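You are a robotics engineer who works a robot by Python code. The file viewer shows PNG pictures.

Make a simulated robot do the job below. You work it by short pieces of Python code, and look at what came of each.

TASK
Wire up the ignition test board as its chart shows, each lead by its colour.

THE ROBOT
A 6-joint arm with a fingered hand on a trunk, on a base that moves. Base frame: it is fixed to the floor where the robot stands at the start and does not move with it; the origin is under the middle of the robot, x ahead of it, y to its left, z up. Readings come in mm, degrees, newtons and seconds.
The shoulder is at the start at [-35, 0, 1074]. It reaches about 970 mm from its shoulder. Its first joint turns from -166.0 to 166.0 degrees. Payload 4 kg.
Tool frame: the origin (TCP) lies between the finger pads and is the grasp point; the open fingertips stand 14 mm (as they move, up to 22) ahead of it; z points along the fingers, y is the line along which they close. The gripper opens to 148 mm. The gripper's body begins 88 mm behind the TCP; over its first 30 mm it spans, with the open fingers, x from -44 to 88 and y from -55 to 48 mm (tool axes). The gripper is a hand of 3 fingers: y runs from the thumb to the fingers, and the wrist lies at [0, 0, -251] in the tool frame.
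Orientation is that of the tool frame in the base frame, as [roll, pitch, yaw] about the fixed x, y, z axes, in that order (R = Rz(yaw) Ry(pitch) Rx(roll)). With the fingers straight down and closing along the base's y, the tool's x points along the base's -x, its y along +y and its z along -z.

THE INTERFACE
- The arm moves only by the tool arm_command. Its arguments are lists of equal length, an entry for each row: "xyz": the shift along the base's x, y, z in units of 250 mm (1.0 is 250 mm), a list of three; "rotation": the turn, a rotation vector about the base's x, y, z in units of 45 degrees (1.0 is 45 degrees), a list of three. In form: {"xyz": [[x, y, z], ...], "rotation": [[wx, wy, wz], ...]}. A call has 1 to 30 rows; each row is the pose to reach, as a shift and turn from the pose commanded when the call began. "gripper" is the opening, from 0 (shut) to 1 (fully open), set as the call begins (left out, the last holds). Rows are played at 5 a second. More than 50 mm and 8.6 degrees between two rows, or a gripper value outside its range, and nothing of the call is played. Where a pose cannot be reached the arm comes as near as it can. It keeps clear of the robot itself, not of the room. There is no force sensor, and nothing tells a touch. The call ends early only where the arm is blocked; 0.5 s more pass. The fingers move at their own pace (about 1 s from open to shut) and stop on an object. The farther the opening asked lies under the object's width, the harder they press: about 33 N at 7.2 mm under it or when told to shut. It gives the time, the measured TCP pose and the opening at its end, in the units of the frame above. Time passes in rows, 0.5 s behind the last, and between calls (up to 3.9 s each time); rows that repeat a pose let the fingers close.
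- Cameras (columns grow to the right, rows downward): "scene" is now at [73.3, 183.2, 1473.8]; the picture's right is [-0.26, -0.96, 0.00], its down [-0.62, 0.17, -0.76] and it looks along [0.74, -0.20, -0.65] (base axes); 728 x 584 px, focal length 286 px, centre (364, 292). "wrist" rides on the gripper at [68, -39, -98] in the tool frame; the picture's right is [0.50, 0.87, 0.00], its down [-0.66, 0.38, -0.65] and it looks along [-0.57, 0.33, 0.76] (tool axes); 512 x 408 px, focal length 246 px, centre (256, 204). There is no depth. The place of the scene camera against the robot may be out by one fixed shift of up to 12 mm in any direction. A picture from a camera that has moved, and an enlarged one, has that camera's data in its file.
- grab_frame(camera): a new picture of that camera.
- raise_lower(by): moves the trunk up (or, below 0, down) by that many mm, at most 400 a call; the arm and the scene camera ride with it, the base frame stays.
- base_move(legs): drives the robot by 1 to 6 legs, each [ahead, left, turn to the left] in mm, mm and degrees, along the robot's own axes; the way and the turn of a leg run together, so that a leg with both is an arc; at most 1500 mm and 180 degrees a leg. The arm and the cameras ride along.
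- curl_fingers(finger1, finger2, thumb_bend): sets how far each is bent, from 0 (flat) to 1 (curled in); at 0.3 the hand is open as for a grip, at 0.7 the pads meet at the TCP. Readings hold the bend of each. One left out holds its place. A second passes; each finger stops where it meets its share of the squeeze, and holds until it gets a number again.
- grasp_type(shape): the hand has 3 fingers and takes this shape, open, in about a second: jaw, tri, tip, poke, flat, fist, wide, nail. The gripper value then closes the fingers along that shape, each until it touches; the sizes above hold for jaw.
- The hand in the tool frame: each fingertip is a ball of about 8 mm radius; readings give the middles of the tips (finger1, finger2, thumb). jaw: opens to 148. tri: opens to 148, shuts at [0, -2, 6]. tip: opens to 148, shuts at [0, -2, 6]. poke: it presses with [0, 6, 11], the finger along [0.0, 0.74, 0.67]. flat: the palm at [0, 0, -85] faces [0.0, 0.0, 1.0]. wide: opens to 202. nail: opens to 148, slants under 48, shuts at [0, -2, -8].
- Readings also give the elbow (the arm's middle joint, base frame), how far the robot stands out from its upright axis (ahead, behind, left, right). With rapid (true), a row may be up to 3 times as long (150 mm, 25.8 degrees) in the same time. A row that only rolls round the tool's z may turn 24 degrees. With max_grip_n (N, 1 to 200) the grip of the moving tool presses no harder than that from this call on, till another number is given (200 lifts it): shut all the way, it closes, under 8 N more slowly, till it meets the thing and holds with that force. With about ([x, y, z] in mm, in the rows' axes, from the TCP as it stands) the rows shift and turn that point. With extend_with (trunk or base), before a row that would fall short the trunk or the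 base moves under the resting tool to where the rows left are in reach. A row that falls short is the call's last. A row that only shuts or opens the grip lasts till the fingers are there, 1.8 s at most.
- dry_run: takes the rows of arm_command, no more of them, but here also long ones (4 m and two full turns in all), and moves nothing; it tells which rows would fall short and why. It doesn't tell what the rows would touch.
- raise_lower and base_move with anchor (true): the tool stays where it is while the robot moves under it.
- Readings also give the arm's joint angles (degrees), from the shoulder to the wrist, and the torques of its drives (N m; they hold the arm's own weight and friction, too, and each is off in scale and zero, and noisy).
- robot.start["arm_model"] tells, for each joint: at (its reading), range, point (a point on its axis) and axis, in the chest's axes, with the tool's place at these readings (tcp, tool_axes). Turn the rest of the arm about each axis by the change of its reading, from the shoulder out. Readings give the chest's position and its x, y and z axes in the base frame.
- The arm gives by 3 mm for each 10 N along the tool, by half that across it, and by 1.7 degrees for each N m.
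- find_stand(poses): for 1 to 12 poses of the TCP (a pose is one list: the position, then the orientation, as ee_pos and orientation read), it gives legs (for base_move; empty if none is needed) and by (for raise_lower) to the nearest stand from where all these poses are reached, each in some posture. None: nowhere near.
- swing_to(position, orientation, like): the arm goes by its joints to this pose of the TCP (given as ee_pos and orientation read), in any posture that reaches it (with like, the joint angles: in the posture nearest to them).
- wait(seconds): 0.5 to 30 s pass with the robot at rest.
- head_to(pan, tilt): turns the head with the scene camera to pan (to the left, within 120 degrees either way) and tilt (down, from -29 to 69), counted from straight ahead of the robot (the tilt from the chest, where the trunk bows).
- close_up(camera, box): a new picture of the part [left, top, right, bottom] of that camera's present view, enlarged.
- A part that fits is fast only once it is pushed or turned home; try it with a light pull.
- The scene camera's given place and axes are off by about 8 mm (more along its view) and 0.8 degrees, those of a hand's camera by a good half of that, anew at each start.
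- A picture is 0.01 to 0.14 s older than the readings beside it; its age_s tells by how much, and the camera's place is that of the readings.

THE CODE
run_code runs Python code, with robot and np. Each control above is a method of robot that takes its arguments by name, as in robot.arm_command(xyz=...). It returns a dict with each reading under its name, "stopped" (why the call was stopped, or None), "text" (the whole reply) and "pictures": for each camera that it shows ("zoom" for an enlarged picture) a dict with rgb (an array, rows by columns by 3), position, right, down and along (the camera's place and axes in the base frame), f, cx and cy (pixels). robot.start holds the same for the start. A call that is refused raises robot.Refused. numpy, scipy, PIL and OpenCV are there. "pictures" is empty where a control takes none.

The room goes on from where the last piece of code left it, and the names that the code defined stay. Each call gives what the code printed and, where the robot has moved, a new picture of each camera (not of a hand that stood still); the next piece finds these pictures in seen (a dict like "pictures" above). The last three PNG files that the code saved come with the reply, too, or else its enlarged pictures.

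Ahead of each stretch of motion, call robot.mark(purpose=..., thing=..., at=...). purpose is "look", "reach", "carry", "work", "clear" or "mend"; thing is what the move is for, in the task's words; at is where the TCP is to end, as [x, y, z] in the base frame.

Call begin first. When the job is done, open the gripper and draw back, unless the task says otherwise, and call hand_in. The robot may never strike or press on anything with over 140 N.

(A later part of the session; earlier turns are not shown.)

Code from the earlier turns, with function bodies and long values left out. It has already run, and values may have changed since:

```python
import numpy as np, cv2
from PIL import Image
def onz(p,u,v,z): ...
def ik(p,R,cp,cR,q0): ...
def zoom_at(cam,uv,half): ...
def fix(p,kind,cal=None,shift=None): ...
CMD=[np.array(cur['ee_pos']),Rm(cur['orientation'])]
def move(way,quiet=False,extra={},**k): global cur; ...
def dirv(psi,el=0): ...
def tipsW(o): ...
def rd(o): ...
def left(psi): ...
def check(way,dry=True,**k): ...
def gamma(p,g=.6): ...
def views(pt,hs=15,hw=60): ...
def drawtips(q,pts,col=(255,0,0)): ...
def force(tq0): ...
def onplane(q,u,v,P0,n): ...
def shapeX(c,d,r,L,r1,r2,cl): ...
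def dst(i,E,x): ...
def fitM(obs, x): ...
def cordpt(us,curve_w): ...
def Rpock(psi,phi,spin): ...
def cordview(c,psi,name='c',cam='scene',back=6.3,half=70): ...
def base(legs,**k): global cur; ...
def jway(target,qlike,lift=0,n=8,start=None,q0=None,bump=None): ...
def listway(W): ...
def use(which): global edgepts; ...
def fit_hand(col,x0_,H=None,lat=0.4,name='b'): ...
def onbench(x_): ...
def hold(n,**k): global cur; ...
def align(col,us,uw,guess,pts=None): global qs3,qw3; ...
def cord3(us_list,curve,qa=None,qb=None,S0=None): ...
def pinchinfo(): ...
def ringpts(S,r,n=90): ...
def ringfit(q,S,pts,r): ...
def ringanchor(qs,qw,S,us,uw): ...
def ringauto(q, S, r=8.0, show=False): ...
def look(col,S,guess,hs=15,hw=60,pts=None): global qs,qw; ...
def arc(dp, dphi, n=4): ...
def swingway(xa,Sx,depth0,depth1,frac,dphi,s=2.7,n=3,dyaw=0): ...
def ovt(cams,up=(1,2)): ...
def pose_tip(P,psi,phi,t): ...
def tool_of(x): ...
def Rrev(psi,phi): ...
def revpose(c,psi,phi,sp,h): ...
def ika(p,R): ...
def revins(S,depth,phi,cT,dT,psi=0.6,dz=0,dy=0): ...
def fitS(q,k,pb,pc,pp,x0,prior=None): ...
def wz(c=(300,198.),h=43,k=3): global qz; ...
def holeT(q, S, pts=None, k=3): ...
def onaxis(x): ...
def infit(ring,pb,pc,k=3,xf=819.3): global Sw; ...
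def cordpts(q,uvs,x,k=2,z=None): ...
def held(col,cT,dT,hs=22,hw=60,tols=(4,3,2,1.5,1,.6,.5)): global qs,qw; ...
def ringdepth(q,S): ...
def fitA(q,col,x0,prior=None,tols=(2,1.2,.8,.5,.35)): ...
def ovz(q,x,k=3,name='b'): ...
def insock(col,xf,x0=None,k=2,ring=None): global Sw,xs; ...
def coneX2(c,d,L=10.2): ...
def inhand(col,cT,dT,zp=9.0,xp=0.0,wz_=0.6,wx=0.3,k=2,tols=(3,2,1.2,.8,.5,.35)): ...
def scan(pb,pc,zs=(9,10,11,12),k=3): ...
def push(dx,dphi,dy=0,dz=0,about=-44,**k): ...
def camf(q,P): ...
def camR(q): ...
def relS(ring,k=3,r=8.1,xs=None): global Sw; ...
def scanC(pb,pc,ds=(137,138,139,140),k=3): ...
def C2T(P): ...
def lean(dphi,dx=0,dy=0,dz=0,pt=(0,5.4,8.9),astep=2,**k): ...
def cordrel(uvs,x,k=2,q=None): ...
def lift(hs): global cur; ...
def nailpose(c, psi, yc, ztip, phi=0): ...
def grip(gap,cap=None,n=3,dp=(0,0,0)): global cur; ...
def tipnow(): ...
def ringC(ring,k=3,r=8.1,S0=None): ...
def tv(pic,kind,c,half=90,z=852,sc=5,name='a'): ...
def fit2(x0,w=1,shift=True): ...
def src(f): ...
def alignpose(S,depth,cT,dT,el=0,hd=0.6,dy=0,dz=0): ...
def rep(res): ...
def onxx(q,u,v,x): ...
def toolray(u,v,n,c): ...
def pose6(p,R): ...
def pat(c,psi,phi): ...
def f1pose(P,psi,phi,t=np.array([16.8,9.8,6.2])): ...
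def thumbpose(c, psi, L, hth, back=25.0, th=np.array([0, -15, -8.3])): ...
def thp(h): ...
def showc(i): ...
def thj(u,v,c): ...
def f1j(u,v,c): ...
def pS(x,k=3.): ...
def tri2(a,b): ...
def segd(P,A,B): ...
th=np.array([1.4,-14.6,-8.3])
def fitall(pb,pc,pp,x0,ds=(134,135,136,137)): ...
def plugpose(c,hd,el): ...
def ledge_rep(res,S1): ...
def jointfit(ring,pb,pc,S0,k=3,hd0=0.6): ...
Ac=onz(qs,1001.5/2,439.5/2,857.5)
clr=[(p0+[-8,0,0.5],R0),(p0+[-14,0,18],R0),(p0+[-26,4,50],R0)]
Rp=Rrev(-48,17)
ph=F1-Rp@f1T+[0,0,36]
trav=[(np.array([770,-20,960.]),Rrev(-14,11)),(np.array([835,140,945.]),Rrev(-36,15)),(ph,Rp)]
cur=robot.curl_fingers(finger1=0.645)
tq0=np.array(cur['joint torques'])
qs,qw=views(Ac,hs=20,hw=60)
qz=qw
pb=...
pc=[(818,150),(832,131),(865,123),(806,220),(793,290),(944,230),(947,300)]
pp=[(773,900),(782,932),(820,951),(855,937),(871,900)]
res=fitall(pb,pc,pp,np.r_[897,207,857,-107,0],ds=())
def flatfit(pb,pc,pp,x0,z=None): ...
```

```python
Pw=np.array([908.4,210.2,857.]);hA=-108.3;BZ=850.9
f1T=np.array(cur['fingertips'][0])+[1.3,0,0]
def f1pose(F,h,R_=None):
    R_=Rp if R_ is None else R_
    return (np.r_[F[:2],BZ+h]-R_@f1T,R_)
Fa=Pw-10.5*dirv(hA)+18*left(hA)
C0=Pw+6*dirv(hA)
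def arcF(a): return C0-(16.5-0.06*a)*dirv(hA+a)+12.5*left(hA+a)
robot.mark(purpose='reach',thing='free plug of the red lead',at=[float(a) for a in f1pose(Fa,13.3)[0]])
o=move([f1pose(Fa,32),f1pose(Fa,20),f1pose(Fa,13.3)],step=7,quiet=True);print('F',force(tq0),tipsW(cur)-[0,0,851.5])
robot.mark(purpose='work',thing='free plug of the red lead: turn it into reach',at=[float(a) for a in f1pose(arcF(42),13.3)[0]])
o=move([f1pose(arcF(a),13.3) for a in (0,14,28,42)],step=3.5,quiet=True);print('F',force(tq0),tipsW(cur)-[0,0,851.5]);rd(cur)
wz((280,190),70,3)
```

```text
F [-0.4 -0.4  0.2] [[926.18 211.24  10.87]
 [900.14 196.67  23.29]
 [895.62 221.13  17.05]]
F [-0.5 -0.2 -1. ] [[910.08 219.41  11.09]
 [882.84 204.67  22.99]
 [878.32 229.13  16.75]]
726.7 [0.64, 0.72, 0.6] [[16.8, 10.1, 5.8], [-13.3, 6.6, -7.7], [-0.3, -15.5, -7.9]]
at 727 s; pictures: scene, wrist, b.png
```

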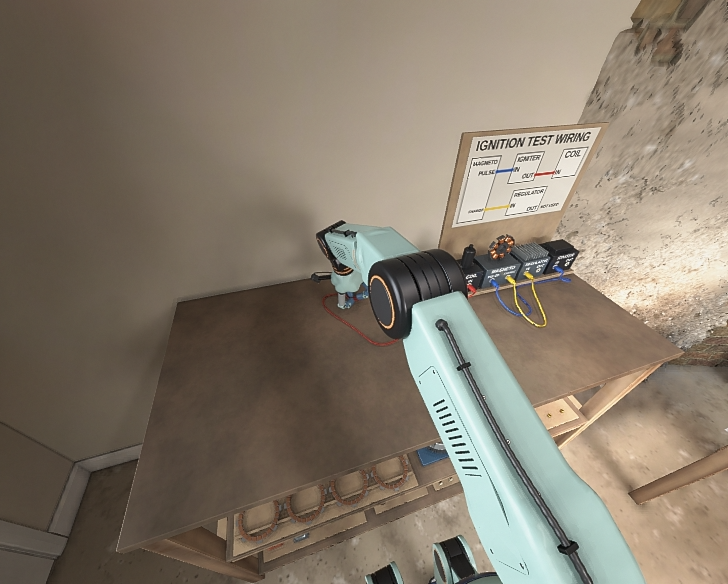

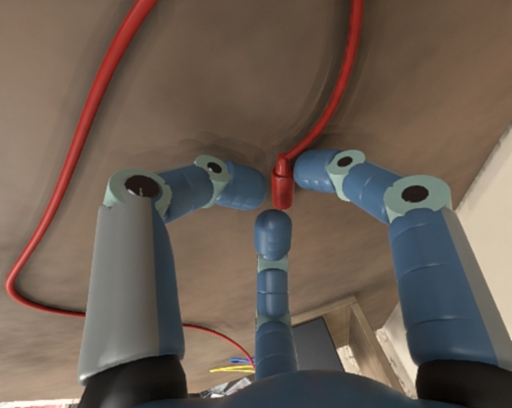

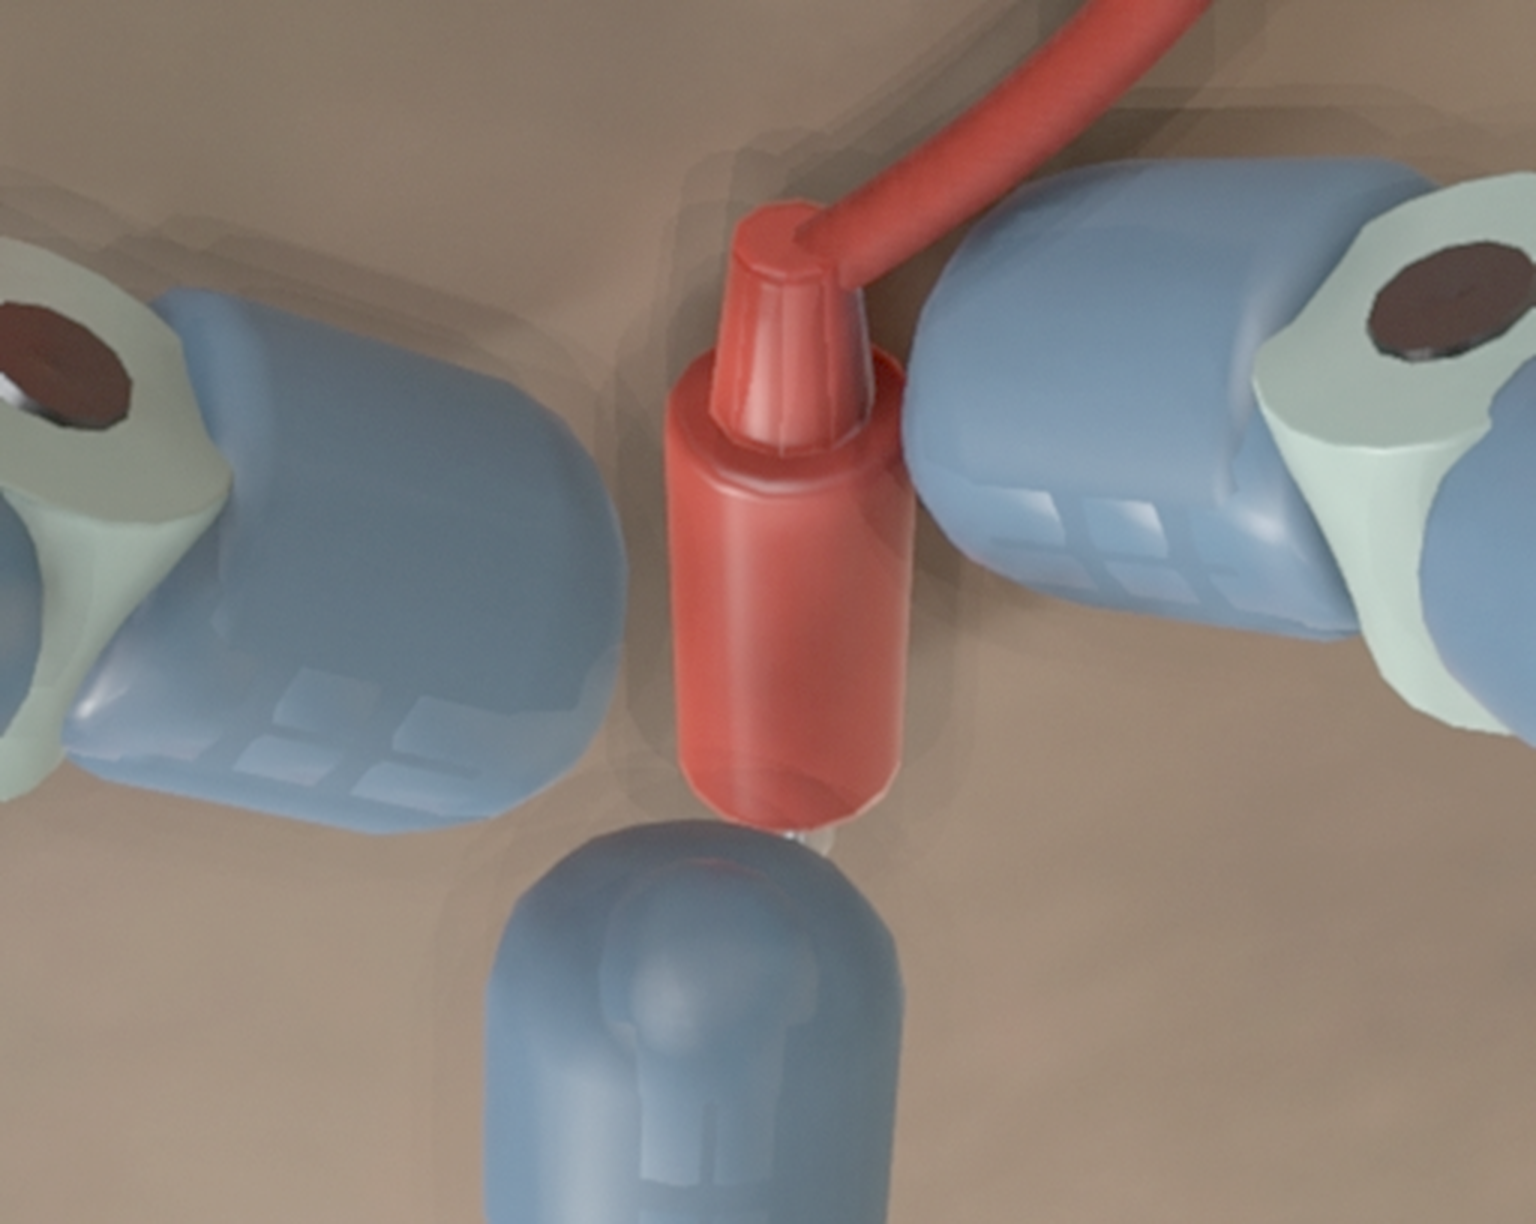

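```python
pb=[(708,354),(680,378),(666,420),(670,530),(675,650),(680,760),(695,795),(735,820),(790,831),(845,821),(882,800),(901,765),(906,680),(911,580),(895,358),(880,348)]
pc=[(735,232),(755,209),(795,200),(726,280),(717,335),(866,310)]
x1,P1=flatfit(pb,pc,[],np.r_[893,212,857,-103,0]);x2,P2=flatfit(pb,pc,[],x1,857.6)
f1T=np.array(cur['fingertips'][0])+[1.3,0,0];Fn=CMD[0]+CMD[1]@f1T;print(Fn)
for x_,P_ in ((x1,P1),(x2,P2)): print('station',(Fn-P_)@dirv(x_[3]),'lat',(Fn-P_)@left(x_[3]),'dz',Fn[2]-P_[2])
```

```text
flat [ 897.   210.1  857.1 -101.9   -0.1] 0.077 tool [ 0.2  6.6 11.7] CMD frame [900.2 211.2 856.9]
flat [ 896.9  210.6  857.6 -101.8   -0.3] 0.085 tool [ 0.5  6.3 11.1] CMD frame [900.2 211.7 857.3]
[914.58 221.94 863.49]
station -13.451350342354392 lat 11.8536815060538 dz 6.632710304263583
station -12.958884079924106 lat 12.011416241920427 dz 6.179019662733367
at 727 s; pictures: none, as the robot has not moved
```

```python
h_=Fn[2]-BZ+0.9;F=Fn.copy();way=[]
for a in (168,174,180):
    F=F+12*dirv(a);way.append(f1pose(F,h_))
robot.mark(purpose='work',thing='free plug of the red lead: slide it into reach',at=[float(a) for a in way[-1][0]])
o=move(way,step=4.5,quiet=True);print('F',force(tq0),tipsW(cur)-[0,0,851.5]);rd(cur)
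wz((280,190),70,3)
```

```text
F [ 0.2 -0.2 -2.9] [[874.07 222.82  13.31]
 [847.34 207.37  25.79]
 [842.82 231.83  19.55]]
729.7 [0.64, 0.72, 0.6] [[16.9, 9.1, 6.1], [-13.3, 6.6, -7.7], [-0.3, -15.5, -7.9]]
at 730 s; pictures: scene, wrist, b.png
```

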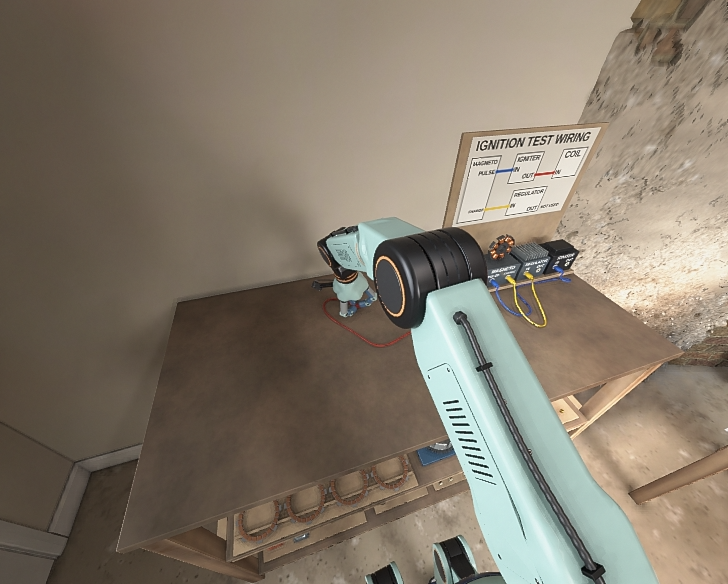

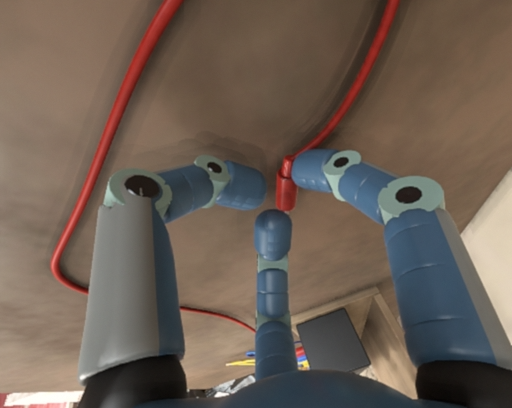

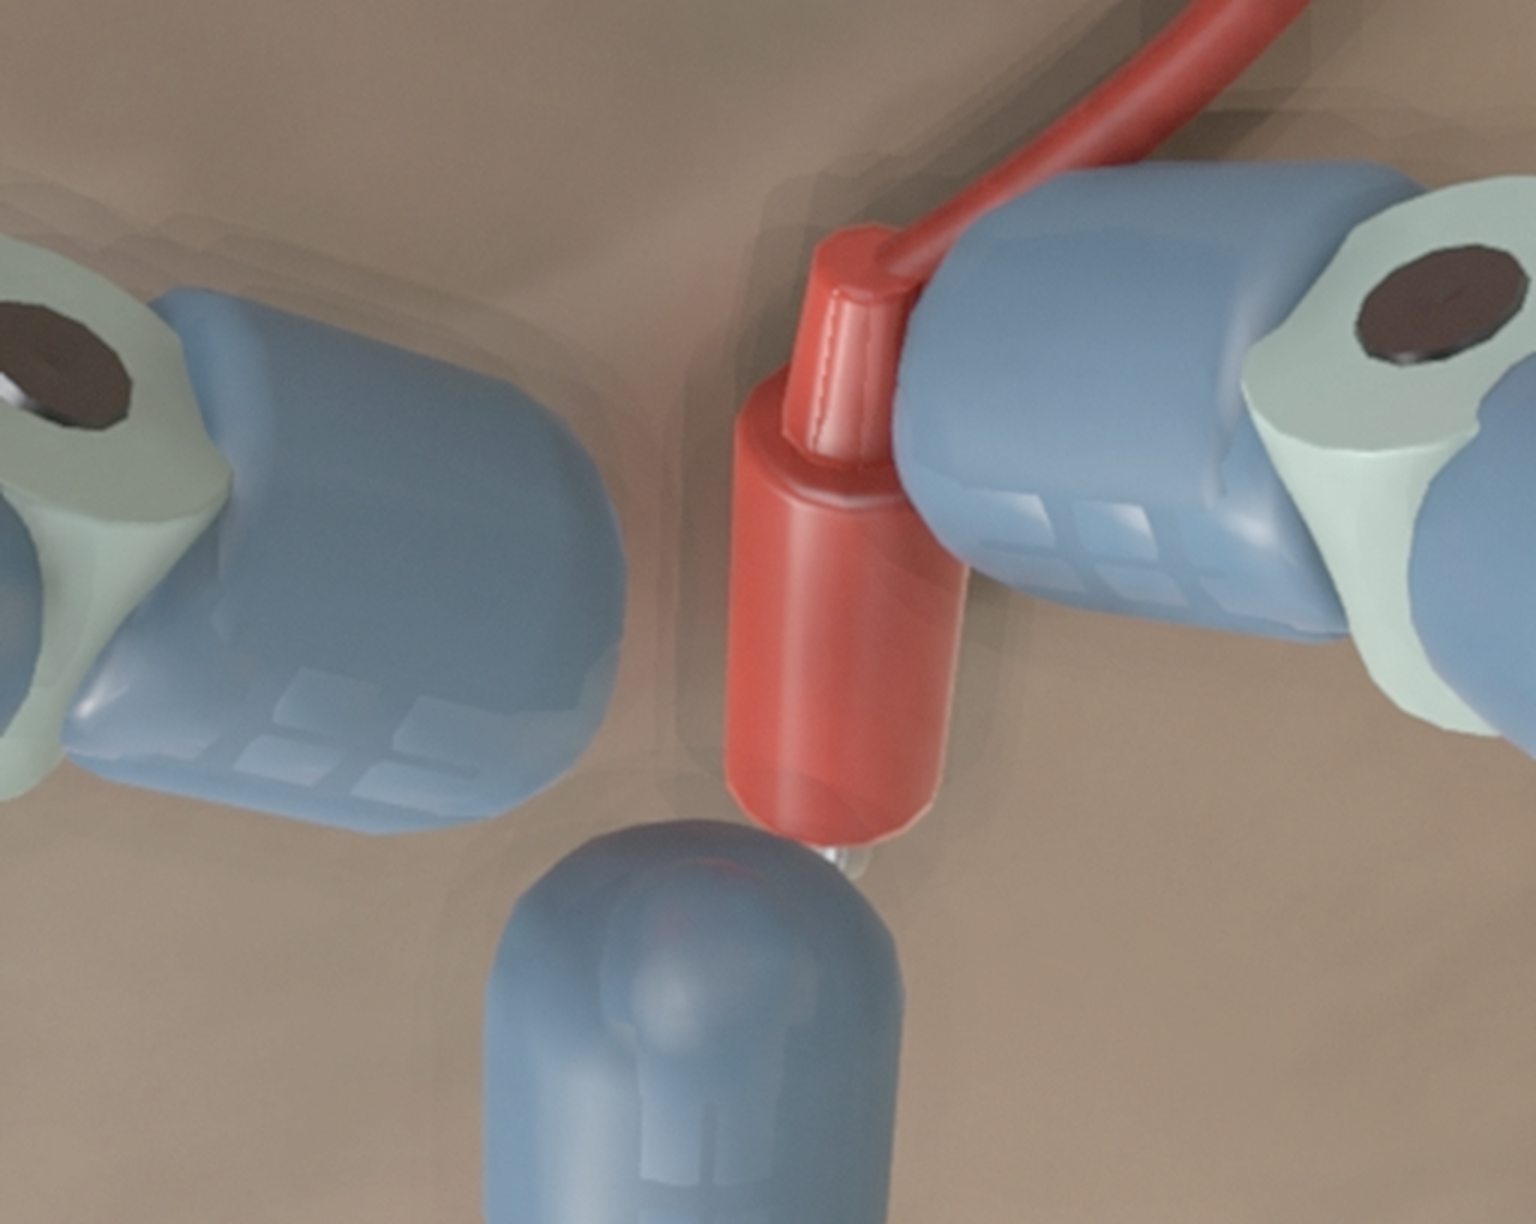

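```python
pb=[(780,372),(750,394),(735,430),(732,540),(729,660),(726,780),(742,814),(780,839),(830,847),(880,839),(920,819),(941,785),(953,690),(966,585)]
pc=[(817,252),(835,232),(872,222),(805,300),(793,350)]
x1,P1=flatfit(pb,pc,[],np.r_[862,212,857,-103,0]);x2,P2=flatfit(pb,pc,[],x1,857.0)
f1T=np.array(cur['fingertips'][0])+[1.3,0,0];Fn=CMD[0]+CMD[1]@f1T;print(Fn)
for x_,P_ in ((x1,P1),(x2,P2)): print('station',(Fn-P_)@dirv(x_[3]),'lat',(Fn-P_)@left(x_[3]),'dz',Fn[2]-P_[2])
cp=np.array(cur['chest position']);cR=np.array(cur['chest axes']).T
for hd in (-106,-100,-90):
  for X in (840,825,810,795):
    Rx_=Rrev(hd,30);p=np.array([X,212,857.])-24.5*dirv(hd)+[0,0,7]-Rx_@th
    q,e=ik(p,Rx_,cp,cR,np.array([0,55,0,45,-35,70,115.]));print(hd,X,q.round(0),round(e,1))
```

```text
flat [863.2 210.2 859.7 -95.3   0.5] 1.377 tool [-0.3  9.3 11.8] CMD frame [865.9 212.7 858.4]
flat [863.5 207.2 857.1 -95.8   1.6] 1.362 tool [-2.  10.8 15. ] CMD frame [866.2 209.7 855.8]
[878.4  226.4  863.81]
station -14.83183494812973 lat 11.16166201754286 dz 5.418602622051253
station -17.84834732102293 lat 10.444000705814254 dz 7.986262460418743
-106 840 [-11.  74.   0.  12. -29.  98. 116.] 0.2
-106 825 [-11.  63.   0.  35. -28.  88. 122.] 0.0
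-106 810 [-11.  58.   0.  45. -28.  83. 125.] 0.0
-106 795 [-11.  55.   0.  52. -29.  80. 127.] 0.0
-100 840 [-11.  64.   0.  33. -30.  86. 117.] 0.0
-100 825 [-11.  59.   0.  44. -30.  81. 120.] 0.0
-100 810 [-12.  55.   0.  51. -30.  78. 122.] 0.0
-100 795 [-12.  52.   0.  58. -31.  75. 124.] 0.0
-90 840 [-12.  57.   0.  48. -32.  75. 113.] 0.0
-90 825 [-12.  54.   0.  55. -33.  72. 115.] 0.0
-90 810 [-12.  51.   0.  61. -34.  70. 117.] 0.0
-90 795 [-13.  48.   0.  66. -34.  68. 119.] 0.0
at 730 s; pictures: none, as the robot has not moved
```

```python
for x0 in ([862,210,857,-108,0],[863,209,857,-104,0],[861,211,858,-112,0]):
    x,fu=fitS(qz,3,pb,pc,[],np.array(x0,float));print(x.round(1),fu.round(1))
print(qz['f'],qz['cx'],qz['cy'],qz['rgb'].shape,qz['position'])
```

```text
[ 864.3  208.3  858.1 -104.5    1. ] [-0.   0.   0.1 -0.  -0.1 -0.   0.1  0.1 -0.1 -0.2  0.   0.1  0.  -0.
 -0.1 -0.   0.   0.   0.1]
[ 864.3  208.3  858.1 -104.5    1. ] [-0.   0.   0.1 -0.  -0.1 -0.   0.1  0.1 -0.1 -0.2  0.   0.1  0.  -0.
 -0.1 -0.   0.   0.   0.1]
[ 864.3  208.3  858.1 -104.5    1. ] [-0.   0.   0.1 -0.  -0.1 -0.   0.1  0.1 -0.1 -0.2  0.   0.1  0.  -0.
 -0.1 -0.   0.   0.   0.1]
900.6 168.3 255.2 (408, 512, 3) [853.1  318.79 949.7 ]
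at 730 s; pictures: none, as the robot has not moved
```

```python
h_=Fn[2]-BZ-0.5;way=[]
for s_ in (0.25,0.5,0.75,1.0):
    way.append(f1pose(Fn+54*s_*dirv(180),h_,Rrev(-48-52*s_,17+3*s_)))
check(way,step=7,astep=6)
robot.mark(purpose='work',thing='free plug of the red lead: slide it into reach',at=[float(a) for a in way[-1][0]])
o=move(way,step=7,astep=6,quiet=True);print('F',force(tq0),tipsW(cur)-[0,0,851.5]);rd(cur)
wz((284,190),64,3)
```

```text
10 rows; first 10 : every row is in reach
q min [-10.  47.  56. -23.  52.  69.   0.] max [ -7.  51.  65. -20.  72. 119.   0.] end [-10.  51.  56. -22.  72. 119.   0.] maxstep 7.275011169630787
F [-1.7 -0.5 -0.5] [[818.77 225.97  12.4 ]
 [791.07 237.39  22.79]
 [808.03 254.43  16.43]]
732.4 [0.65, 0.72, 0.6] [[16.0, 8.9, 4.2], [-13.3, 6.6, -7.7], [0.3, -14.2, -8.5]]
at 732 s; pictures: scene, wrist, b.png
```

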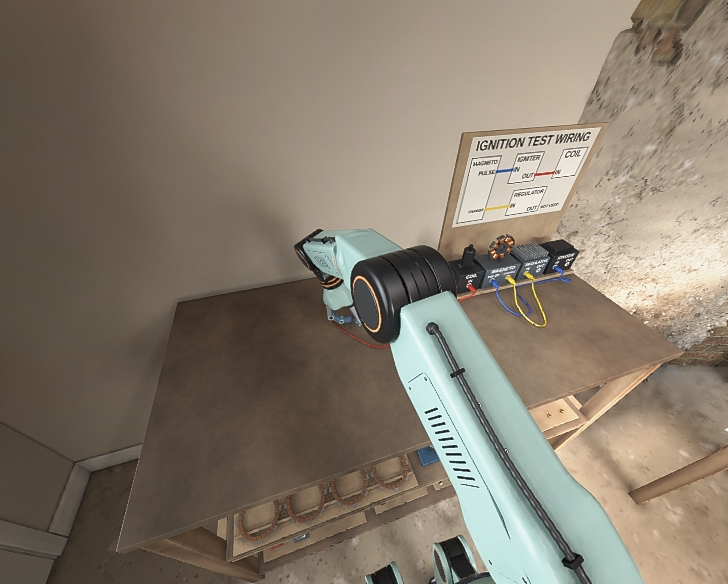

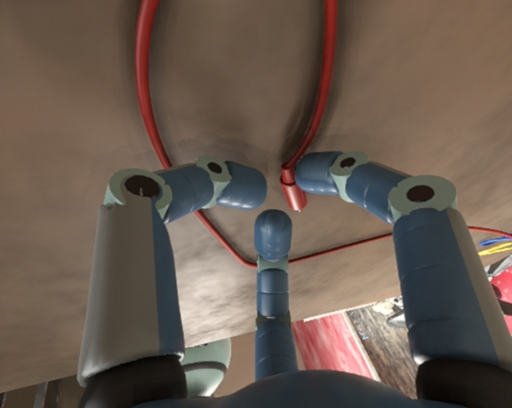

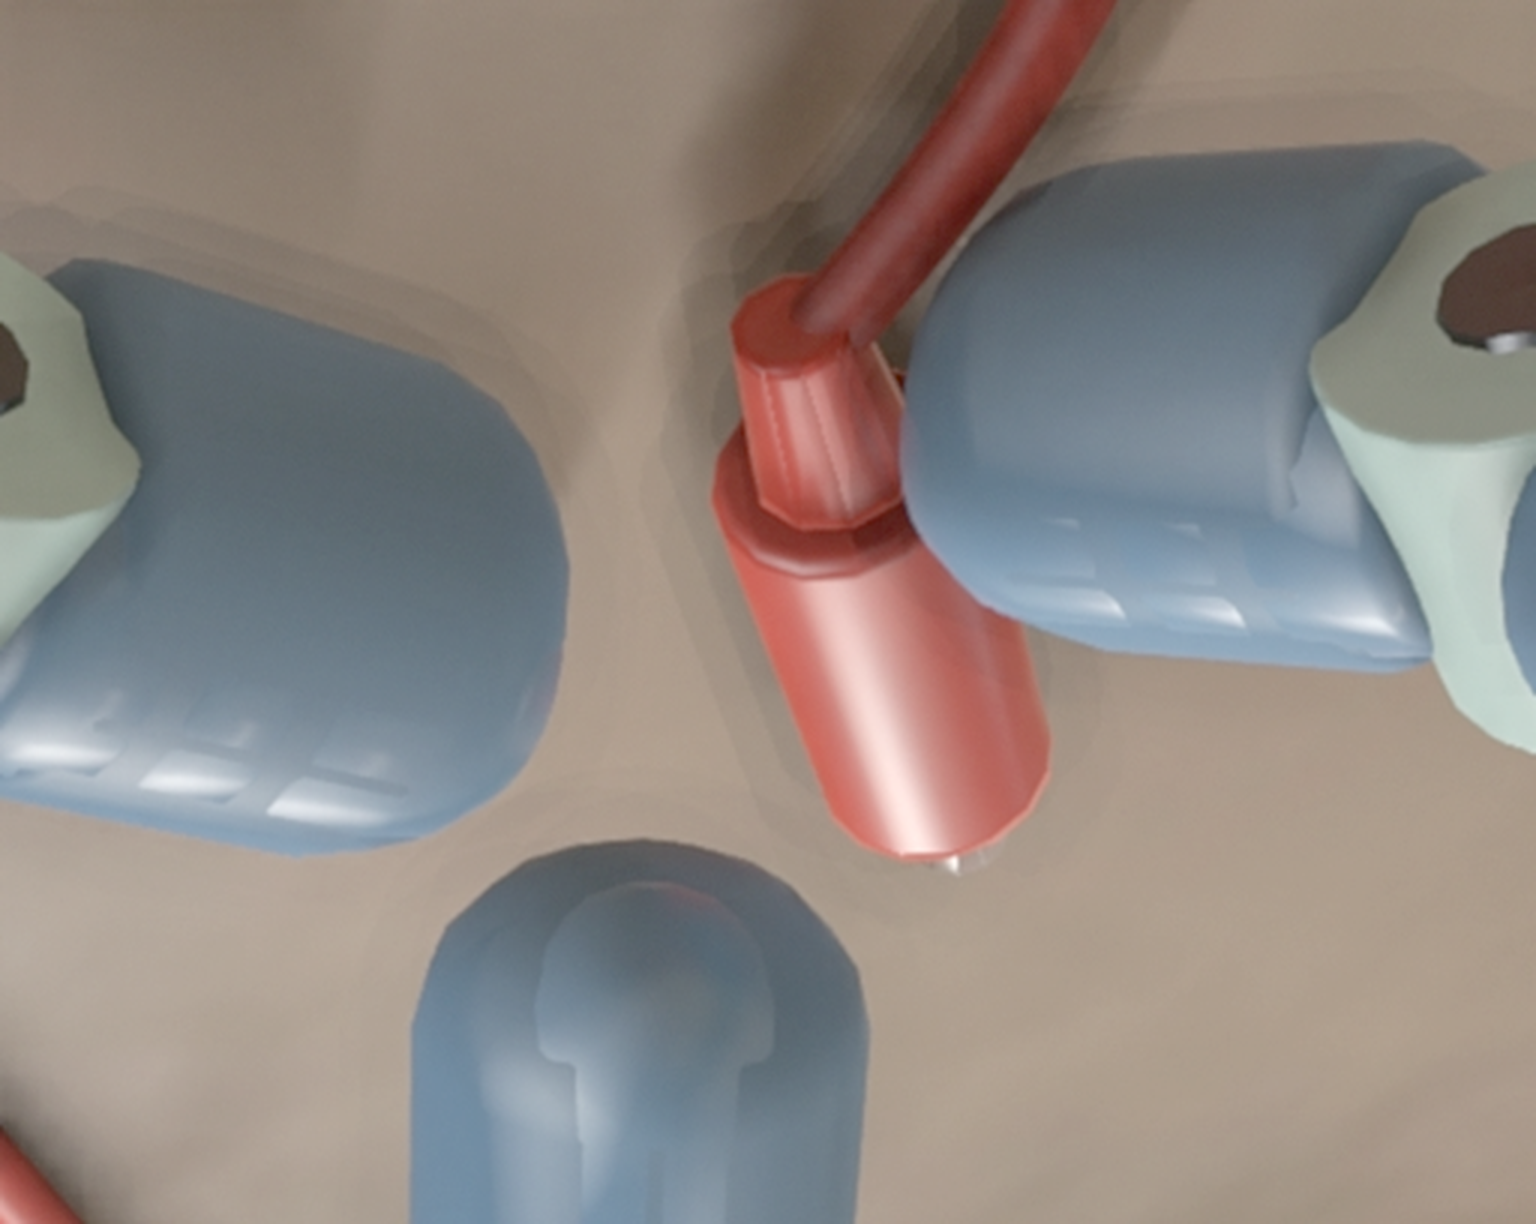

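```python
pb=[(738,428),(718,458),(712,497),(740,575),(775,670),(805,750),(832,815),(862,845),(905,859),(960,853),(1005,828),(1038,795),(1052,750),(1040,690),(1026,635)]
pc=[(731,325),(742,298),(770,278),(737,370),(880,352),(895,385)]
res=fitall(pb,pc,[],np.r_[803,213,857,-140,0],ds=())
x1,P1=flatfit(pb,pc,[],res[0])
f1T=np.array(cur['fingertips'][0])+[1.3,0,0];Fn=CMD[0]+CMD[1]@f1T;print(Fn)
for x_,P_ in ((x1,P1),): print('station',(Fn-P_)@dirv(x_[3]),'lat',(Fn-P_)@left(x_[3]),'dz',Fn[2]-P_[2])
qs=fix(zoom_at('scene',np.array([352,322.]),40),'scene');Image.fromarray(gamma(qs)).resize((1092,876),Image.LANCZOS).save('a.png')
```

```text
None 0 [ 893.5  297.   938.6 -110.3  -48.3] 0.0 depth -0.0 tool [ 77.2 -42.8 -93. ] yaw -17.5 pitch 67.9 z@y6 32.8 tip [888.4 283.1 922. ]
None 0 [ 893.5  297.   938.6 -110.3  -48.3] 0.0 depth -0.0 tool [ 77.2 -42.8 -93. ] yaw -17.5 pitch 67.9 z@y6 32.8 tip [888.4 283.1 922. ]
flat [ 893.5  297.   938.6 -409.7   -0. ] 0.0 tool [ 77.2 -42.9 -93. ] CMD frame [896.8 297.6 938.7]
[823.66 227.38 865.03]
station 6.307404299766128 lat -101.23224413447277 dz -73.62513735502807
at 732 s; pictures: a.png
```

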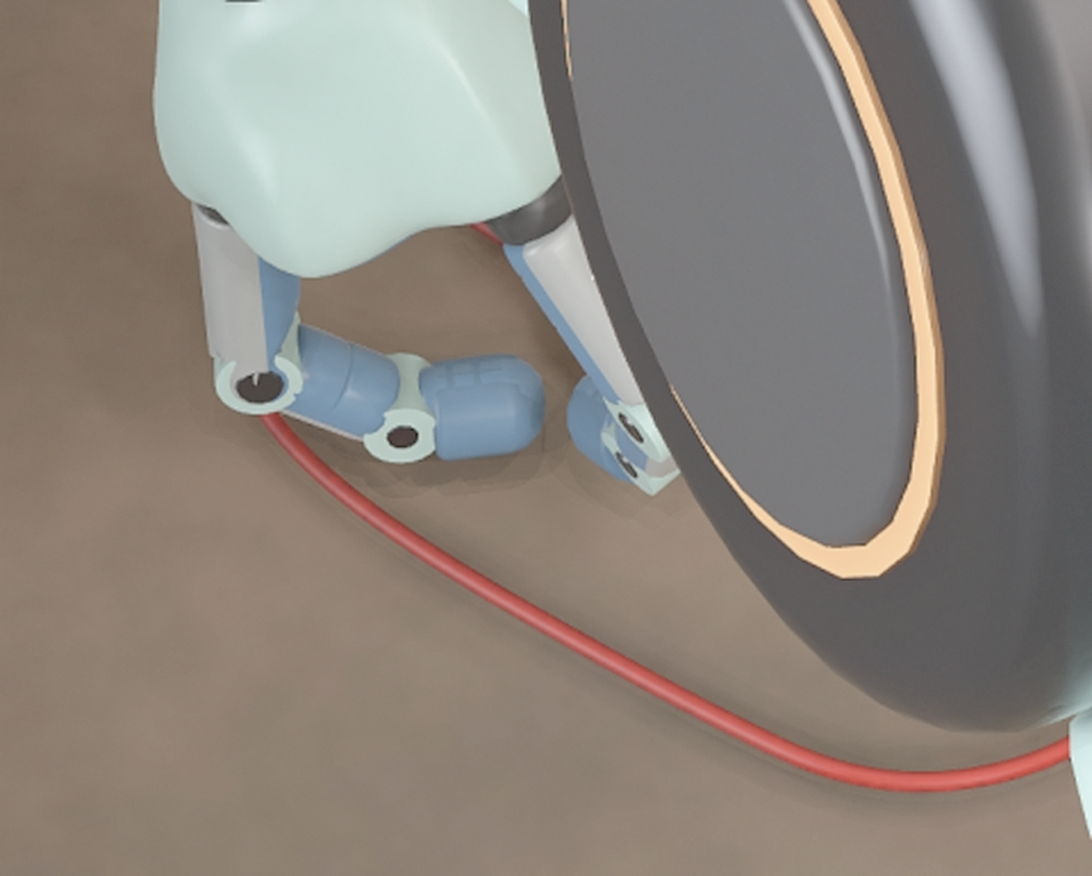

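```python
def init(cone,front,z=857.5):
    a=onz(qz,cone[0]/3,cone[1]/3,z);b=onz(qz,front[0]/3,front[1]/3,z);h=np.degrees(np.arctan2(*(b-a)[[1,0]]));print('len',np.linalg.norm(b-a).round(1),'h',h.round(1));return np.r_[a+23.2*dirv(h),h,0]
x0=init((795,322),(935,770))
res=fitall(pb,pc,[],x0,ds=())
x1,P1=flatfit(pb,pc,[],x0)
for x_,P_ in ((x1,P1),): print('station',(Fn-P_)@dirv(x_[3]),'lat',(Fn-P_)@left(x_[3]),'dz',Fn[2]-P_[2])
```

```text
len 36.2 h -139.9
None 0 [ 800.3  219.6  856.5 -139.6    0.3] 0.069 depth 145.8 tool [-0.5 16.2 16.1] yaw -41.1 pitch 15.1 z@y6 12.4 tip [783.4 205.3 856.7]
None 0 [ 800.3  219.6  856.5 -139.6    0.3] 0.069 depth 145.8 tool [-0.5 16.2 16.1] yaw -41.1 pitch 15.1 z@y6 12.4 tip [783.4 205.3 856.7]
flat [ 800.5  219.9  856.8 -139.6    0. ] 0.069 tool [-0.3 16.  15.8] CMD frame [804.5 220.  856.6]
station -19.395824860327483 lat 6.822346035136471 dz 8.433766260932657
at 732 s; pictures: none, as the robot has not moved
```

```python
cordp=[(280,430),(350,505),(450,570),(600,655),(750,740),(900,780),(1050,750)]
print(np.array([onz(qs,u/1.5,v/1.5,854) for u,v in cordp])[:,:2].round(0).tolist())
fw=fix(seen['wrist'],'wrist')
print(np.array([onz(fw,u,v,853) for u,v in [(300,150),(322,100),(330,50),(331,5),(150,5),(143,60),(150,120),(165,160),(205,220),(245,260),(300,260),(380,237)]])[:,:2].round(0).tolist())
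print(CMD[0]-np.array(cur['ee_pos']))
```

```text
[[824.0, 301.0], [799.0, 292.0], [776.0, 276.0], [747.0, 253.0], [718.0, 231.0], [700.0, 206.0], [699.0, 176.0]]
[[826.0, 229.0], [853.0, 232.0], [871.0, 241.0], [882.0, 249.0], [864.0, 302.0], [850.0, 304.0], [829.0, 300.0], [811.0, 293.0], [769.0, 266.0], [715.0, 220.0], [706.0, 158.0], [739.0, 75.0]]
[3.52 1.54 1.13]
at 732 s; pictures: none, as the robot has not moved
```

```python
Pw=P1.copy();hA=x1[3];T_=Pw-23.2*dirv(hA);print(T_)
f1T=np.array([17.9,9.8,5.8]);f2T=np.array([-15.7,10.0,6.0])
Rq=Rrev(-97,15)
def f2pose(F,h,R_): return (np.r_[F[:2],BZ+h]-R_@f2T,R_)
F2a=Pw+6*dirv(hA)-15.0*left(hA)
pz=f2pose(F2a,13.6,Rq);F1a=pz[0]+Rq@f1T;print(F2a,F1a,(F1a-Pw)@dirv(hA),(F1a-Pw)@left(hA),pz[0]-CMD[0])
robot.mark(purpose='work',thing='free plug of the red lead: turn it into reach',at=[float(a) for a in pz[0]])
o=move([((CMD[0]+pz[0])/2+[1.5,-1,2.0],Rrev(-98.5,17.5)),pz],step=4,quiet=True);rd(cur)
cur=robot.curl_fingers(finger2=0.645);rd(cur);print('F',force(tq0),tipsW(cur)-[0,0,851.5])
wz((284,190),64,3)
```

```text
[822.13 235.04 856.59]
[790.17 227.53 856.59] [823.55 223.67 864.64] -16.912614519838765 9.577064427333012 [-1.2  -3.3   1.78]
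733.4 [0.64, 0.72, 0.6] [[17.4, 10.0, 6.6], [-13.3, 6.6, -7.7], [0.3, -15.3, -8.6]]
734.7 [0.64, 0.64, 0.96] [[17.4, 10.0, 6.6], [-15.8, 8.3, 7.2], [0.1, -14.5, -7.8]]
F [-1.1  0.2 -1.4] [[819.97 222.28  13.7 ]
 [787.21 227.86  12.63]
 [806.17 251.58  21.34]]
at 735 s; pictures: scene, wrist, b.png
```

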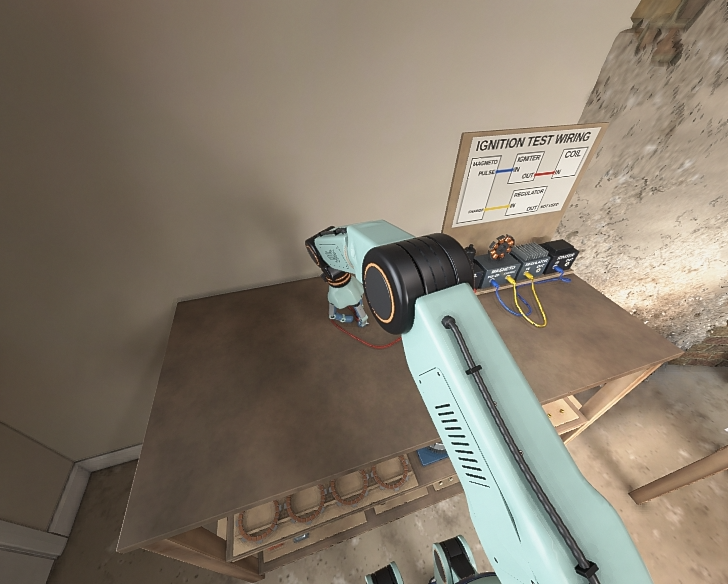

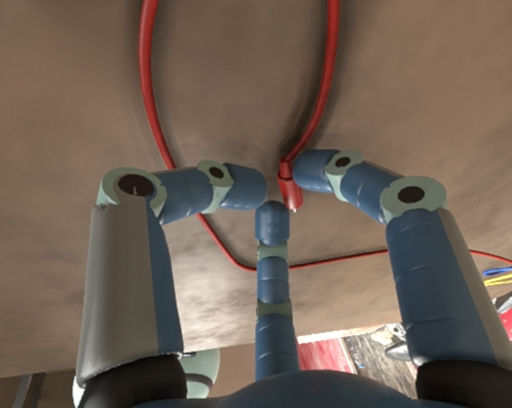

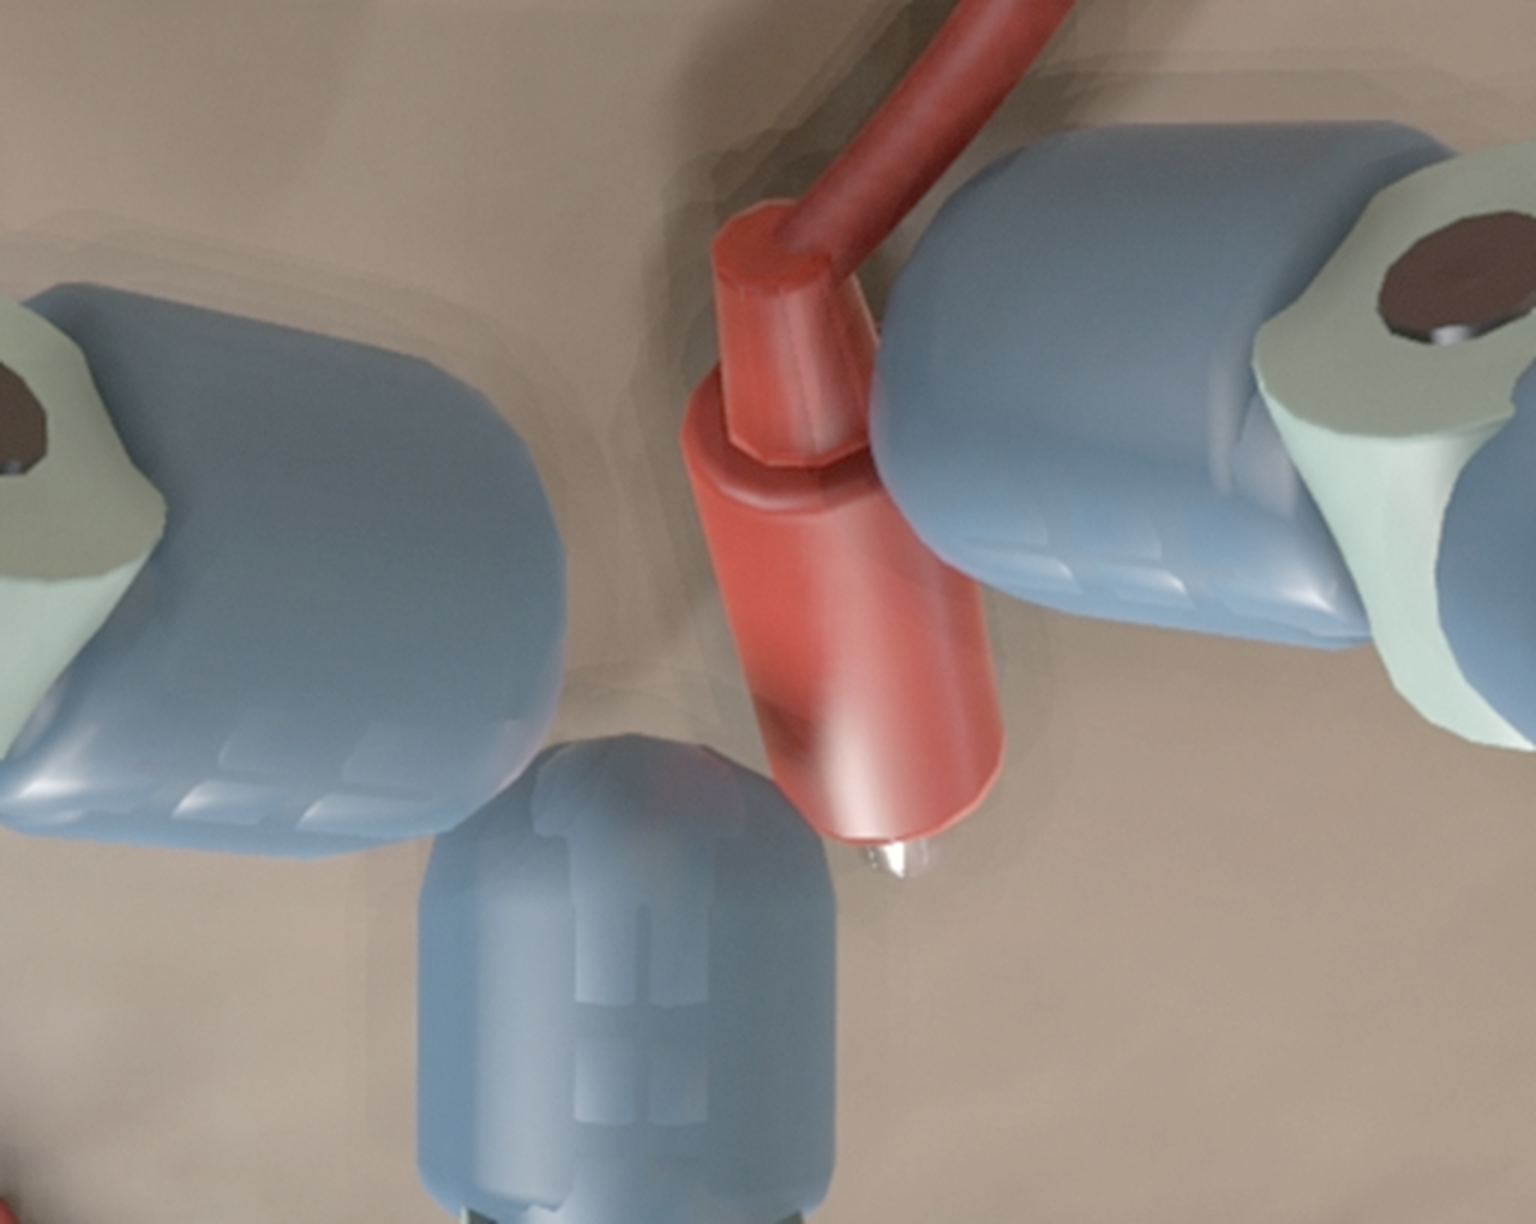

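```python
f2T=np.array(cur['fingertips'][1])+[1.3,0,0]
way=[f2pose(T_+30*dirv(h)-12.6*left(h),12.3,Rrev(-97+0.12*(h+137),15)) for h in (-137,-122,-107,-92)]
robot.mark(purpose='work',thing='free plug of the red lead: turn it into reach',at=[float(a) for a in way[-1][0]])
o=move(way,step=4,quiet=True);rd(cur);print('F',force(tq0),tipsW(cur)-[0,0,851.5])
wz((284,190),64,3)
```

```text
736.9 [0.64, 0.64, 0.58] [[17.4, 10.0, 6.6], [-15.8, 8.3, 7.2], [0.1, -14.5, -7.8]]
F [-0.8 -0.6 -1.4] [[836.91 201.27  13.36]
 [803.77 203.86  12.4 ]
 [820.54 229.21  21.01]]
at 737 s; pictures: scene, wrist, b.png
```

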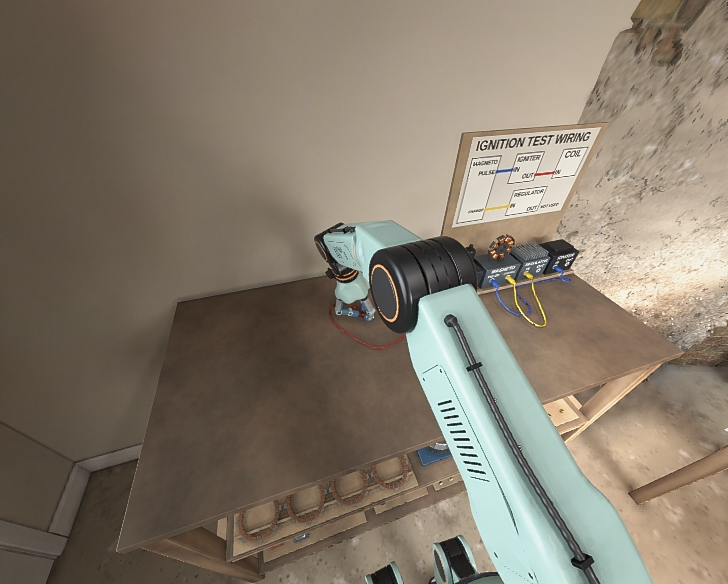

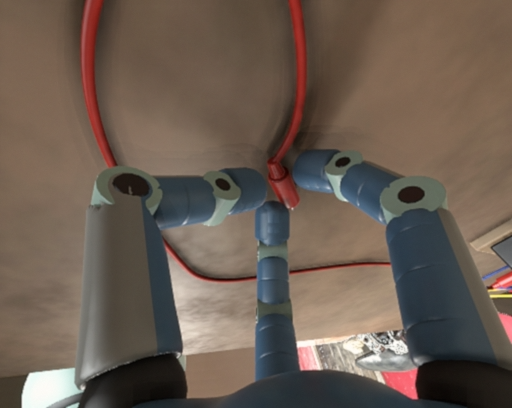

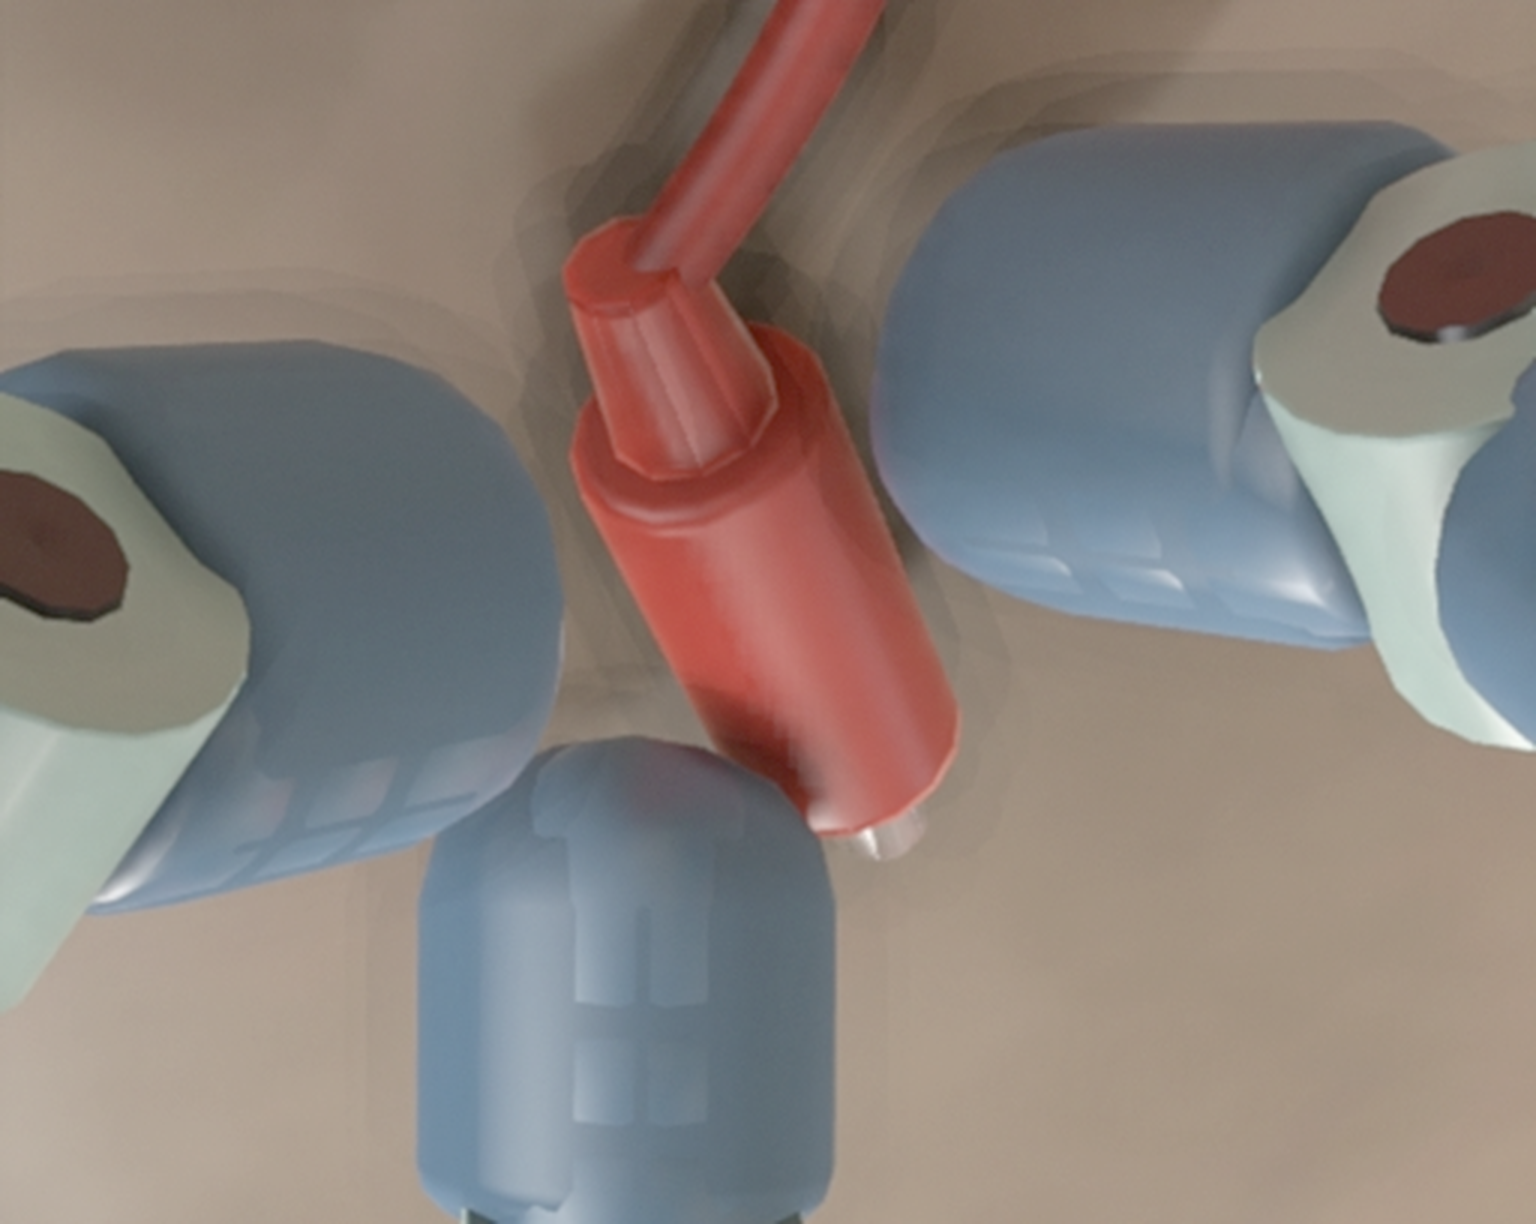

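```python
pb=[(590,400),(574,430),(571,465),(605,538),(650,626),(700,722),(820,834),(860,831),(905,810),(945,772),(960,720),(930,640),(890,540),(850,440),(818,358),(785,330),(755,322)]
pc=[(563,272),(578,240),(612,219),(578,335),(588,375),(722,292),(742,322)]
x0=init((630,265),(845,740))
res=fitall(pb,pc,[],x0,ds=())
x1,P1=flatfit(pb,pc,[],x0)
for i in range(3):
    Fn=CMD[0]+CMD[1]@(np.array(cur['fingertips'][i])+[1.3,0,0]);print(i,'station',((Fn-P1)@dirv(x1[3])).round(1),'lat',((Fn-P1)@left(x1[3])).round(1),'dz',(Fn[2]-P1[2]).round(1))
print(cur['joint angles'])
```

```text
len 35.6 h -128.6
None 0 [ 817.5  200.4  857.6 -128.5    0.1] 0.065 depth 142.6 tool [-0.8  9.3 14.6] yaw -37.8 pitch 11.8 z@y6 13.7 tip [803.6 183.  857.6]
None 0 [ 817.5  200.4  857.6 -128.5    0.1] 0.065 depth 142.6 tool [-0.8  9.3 14.6] yaw -37.8 pitch 11.8 z@y6 13.7 tip [803.6 183.  857.6]
flat [ 817.5  200.4  857.6 -128.5    0. ] 0.063 tool [-0.8  9.3 14.6] CMD frame [822.1 202.3 856.3]
0 station -12.8 lat 14.8 dz 7.9
1 station 6.0 lat -12.6 dz 6.9
2 station -24.3 lat -15.5 dz 15.4
[-6.3, 48.8, 0.0, 59.3, -17.2, 65.6, 106.0]
at 737 s; pictures: none, as the robot has not moved
```

```python
MT=(np.array(cur['fingertips'][0])+np.array(cur['fingertips'][1]))/2+[1.3,0,0]
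def mpose(P,h,R_): return (np.r_[P[:2],BZ+h]-R_@MT,R_)
Mn=CMD[0]+CMD[1]@MT;print(Mn,P1)
Pc=P1+0.5*dirv(x1[3])
way=[mpose((Mn+Pc)/2,12.7,Rrev(-89,15))]+[mpose(Pc+[-0.06*(a+84),0,0],12.6,Rrev(a,15)) for a in (-84,-72,-60,-48)]
robot.mark(purpose='work',thing='free plug of the red lead: turn it into reach',at=[float(a) for a in way[-1][0]])
o=move(way,step=3,astep=5.5,quiet=True);rd(cur);print('F',force(tq0),tipsW(cur)-[0,0,851.5])
wz((284,190),64,3)
```

```text
[825.06 204.29 863.71] [822.1  202.29 856.34]
739.3 [0.64, 0.64, 0.58] [[17.4, 10.0, 6.6], [-15.8, 8.3, 7.2], [0.1, -14.5, -7.8]]
F [ 1.  -0.6 -6.1] [[827.45 208.38  13.58]
 [801.67 187.41  12.62]
 [796.32 217.34  21.18]]
at 739 s; pictures: scene, wrist, b.png
```

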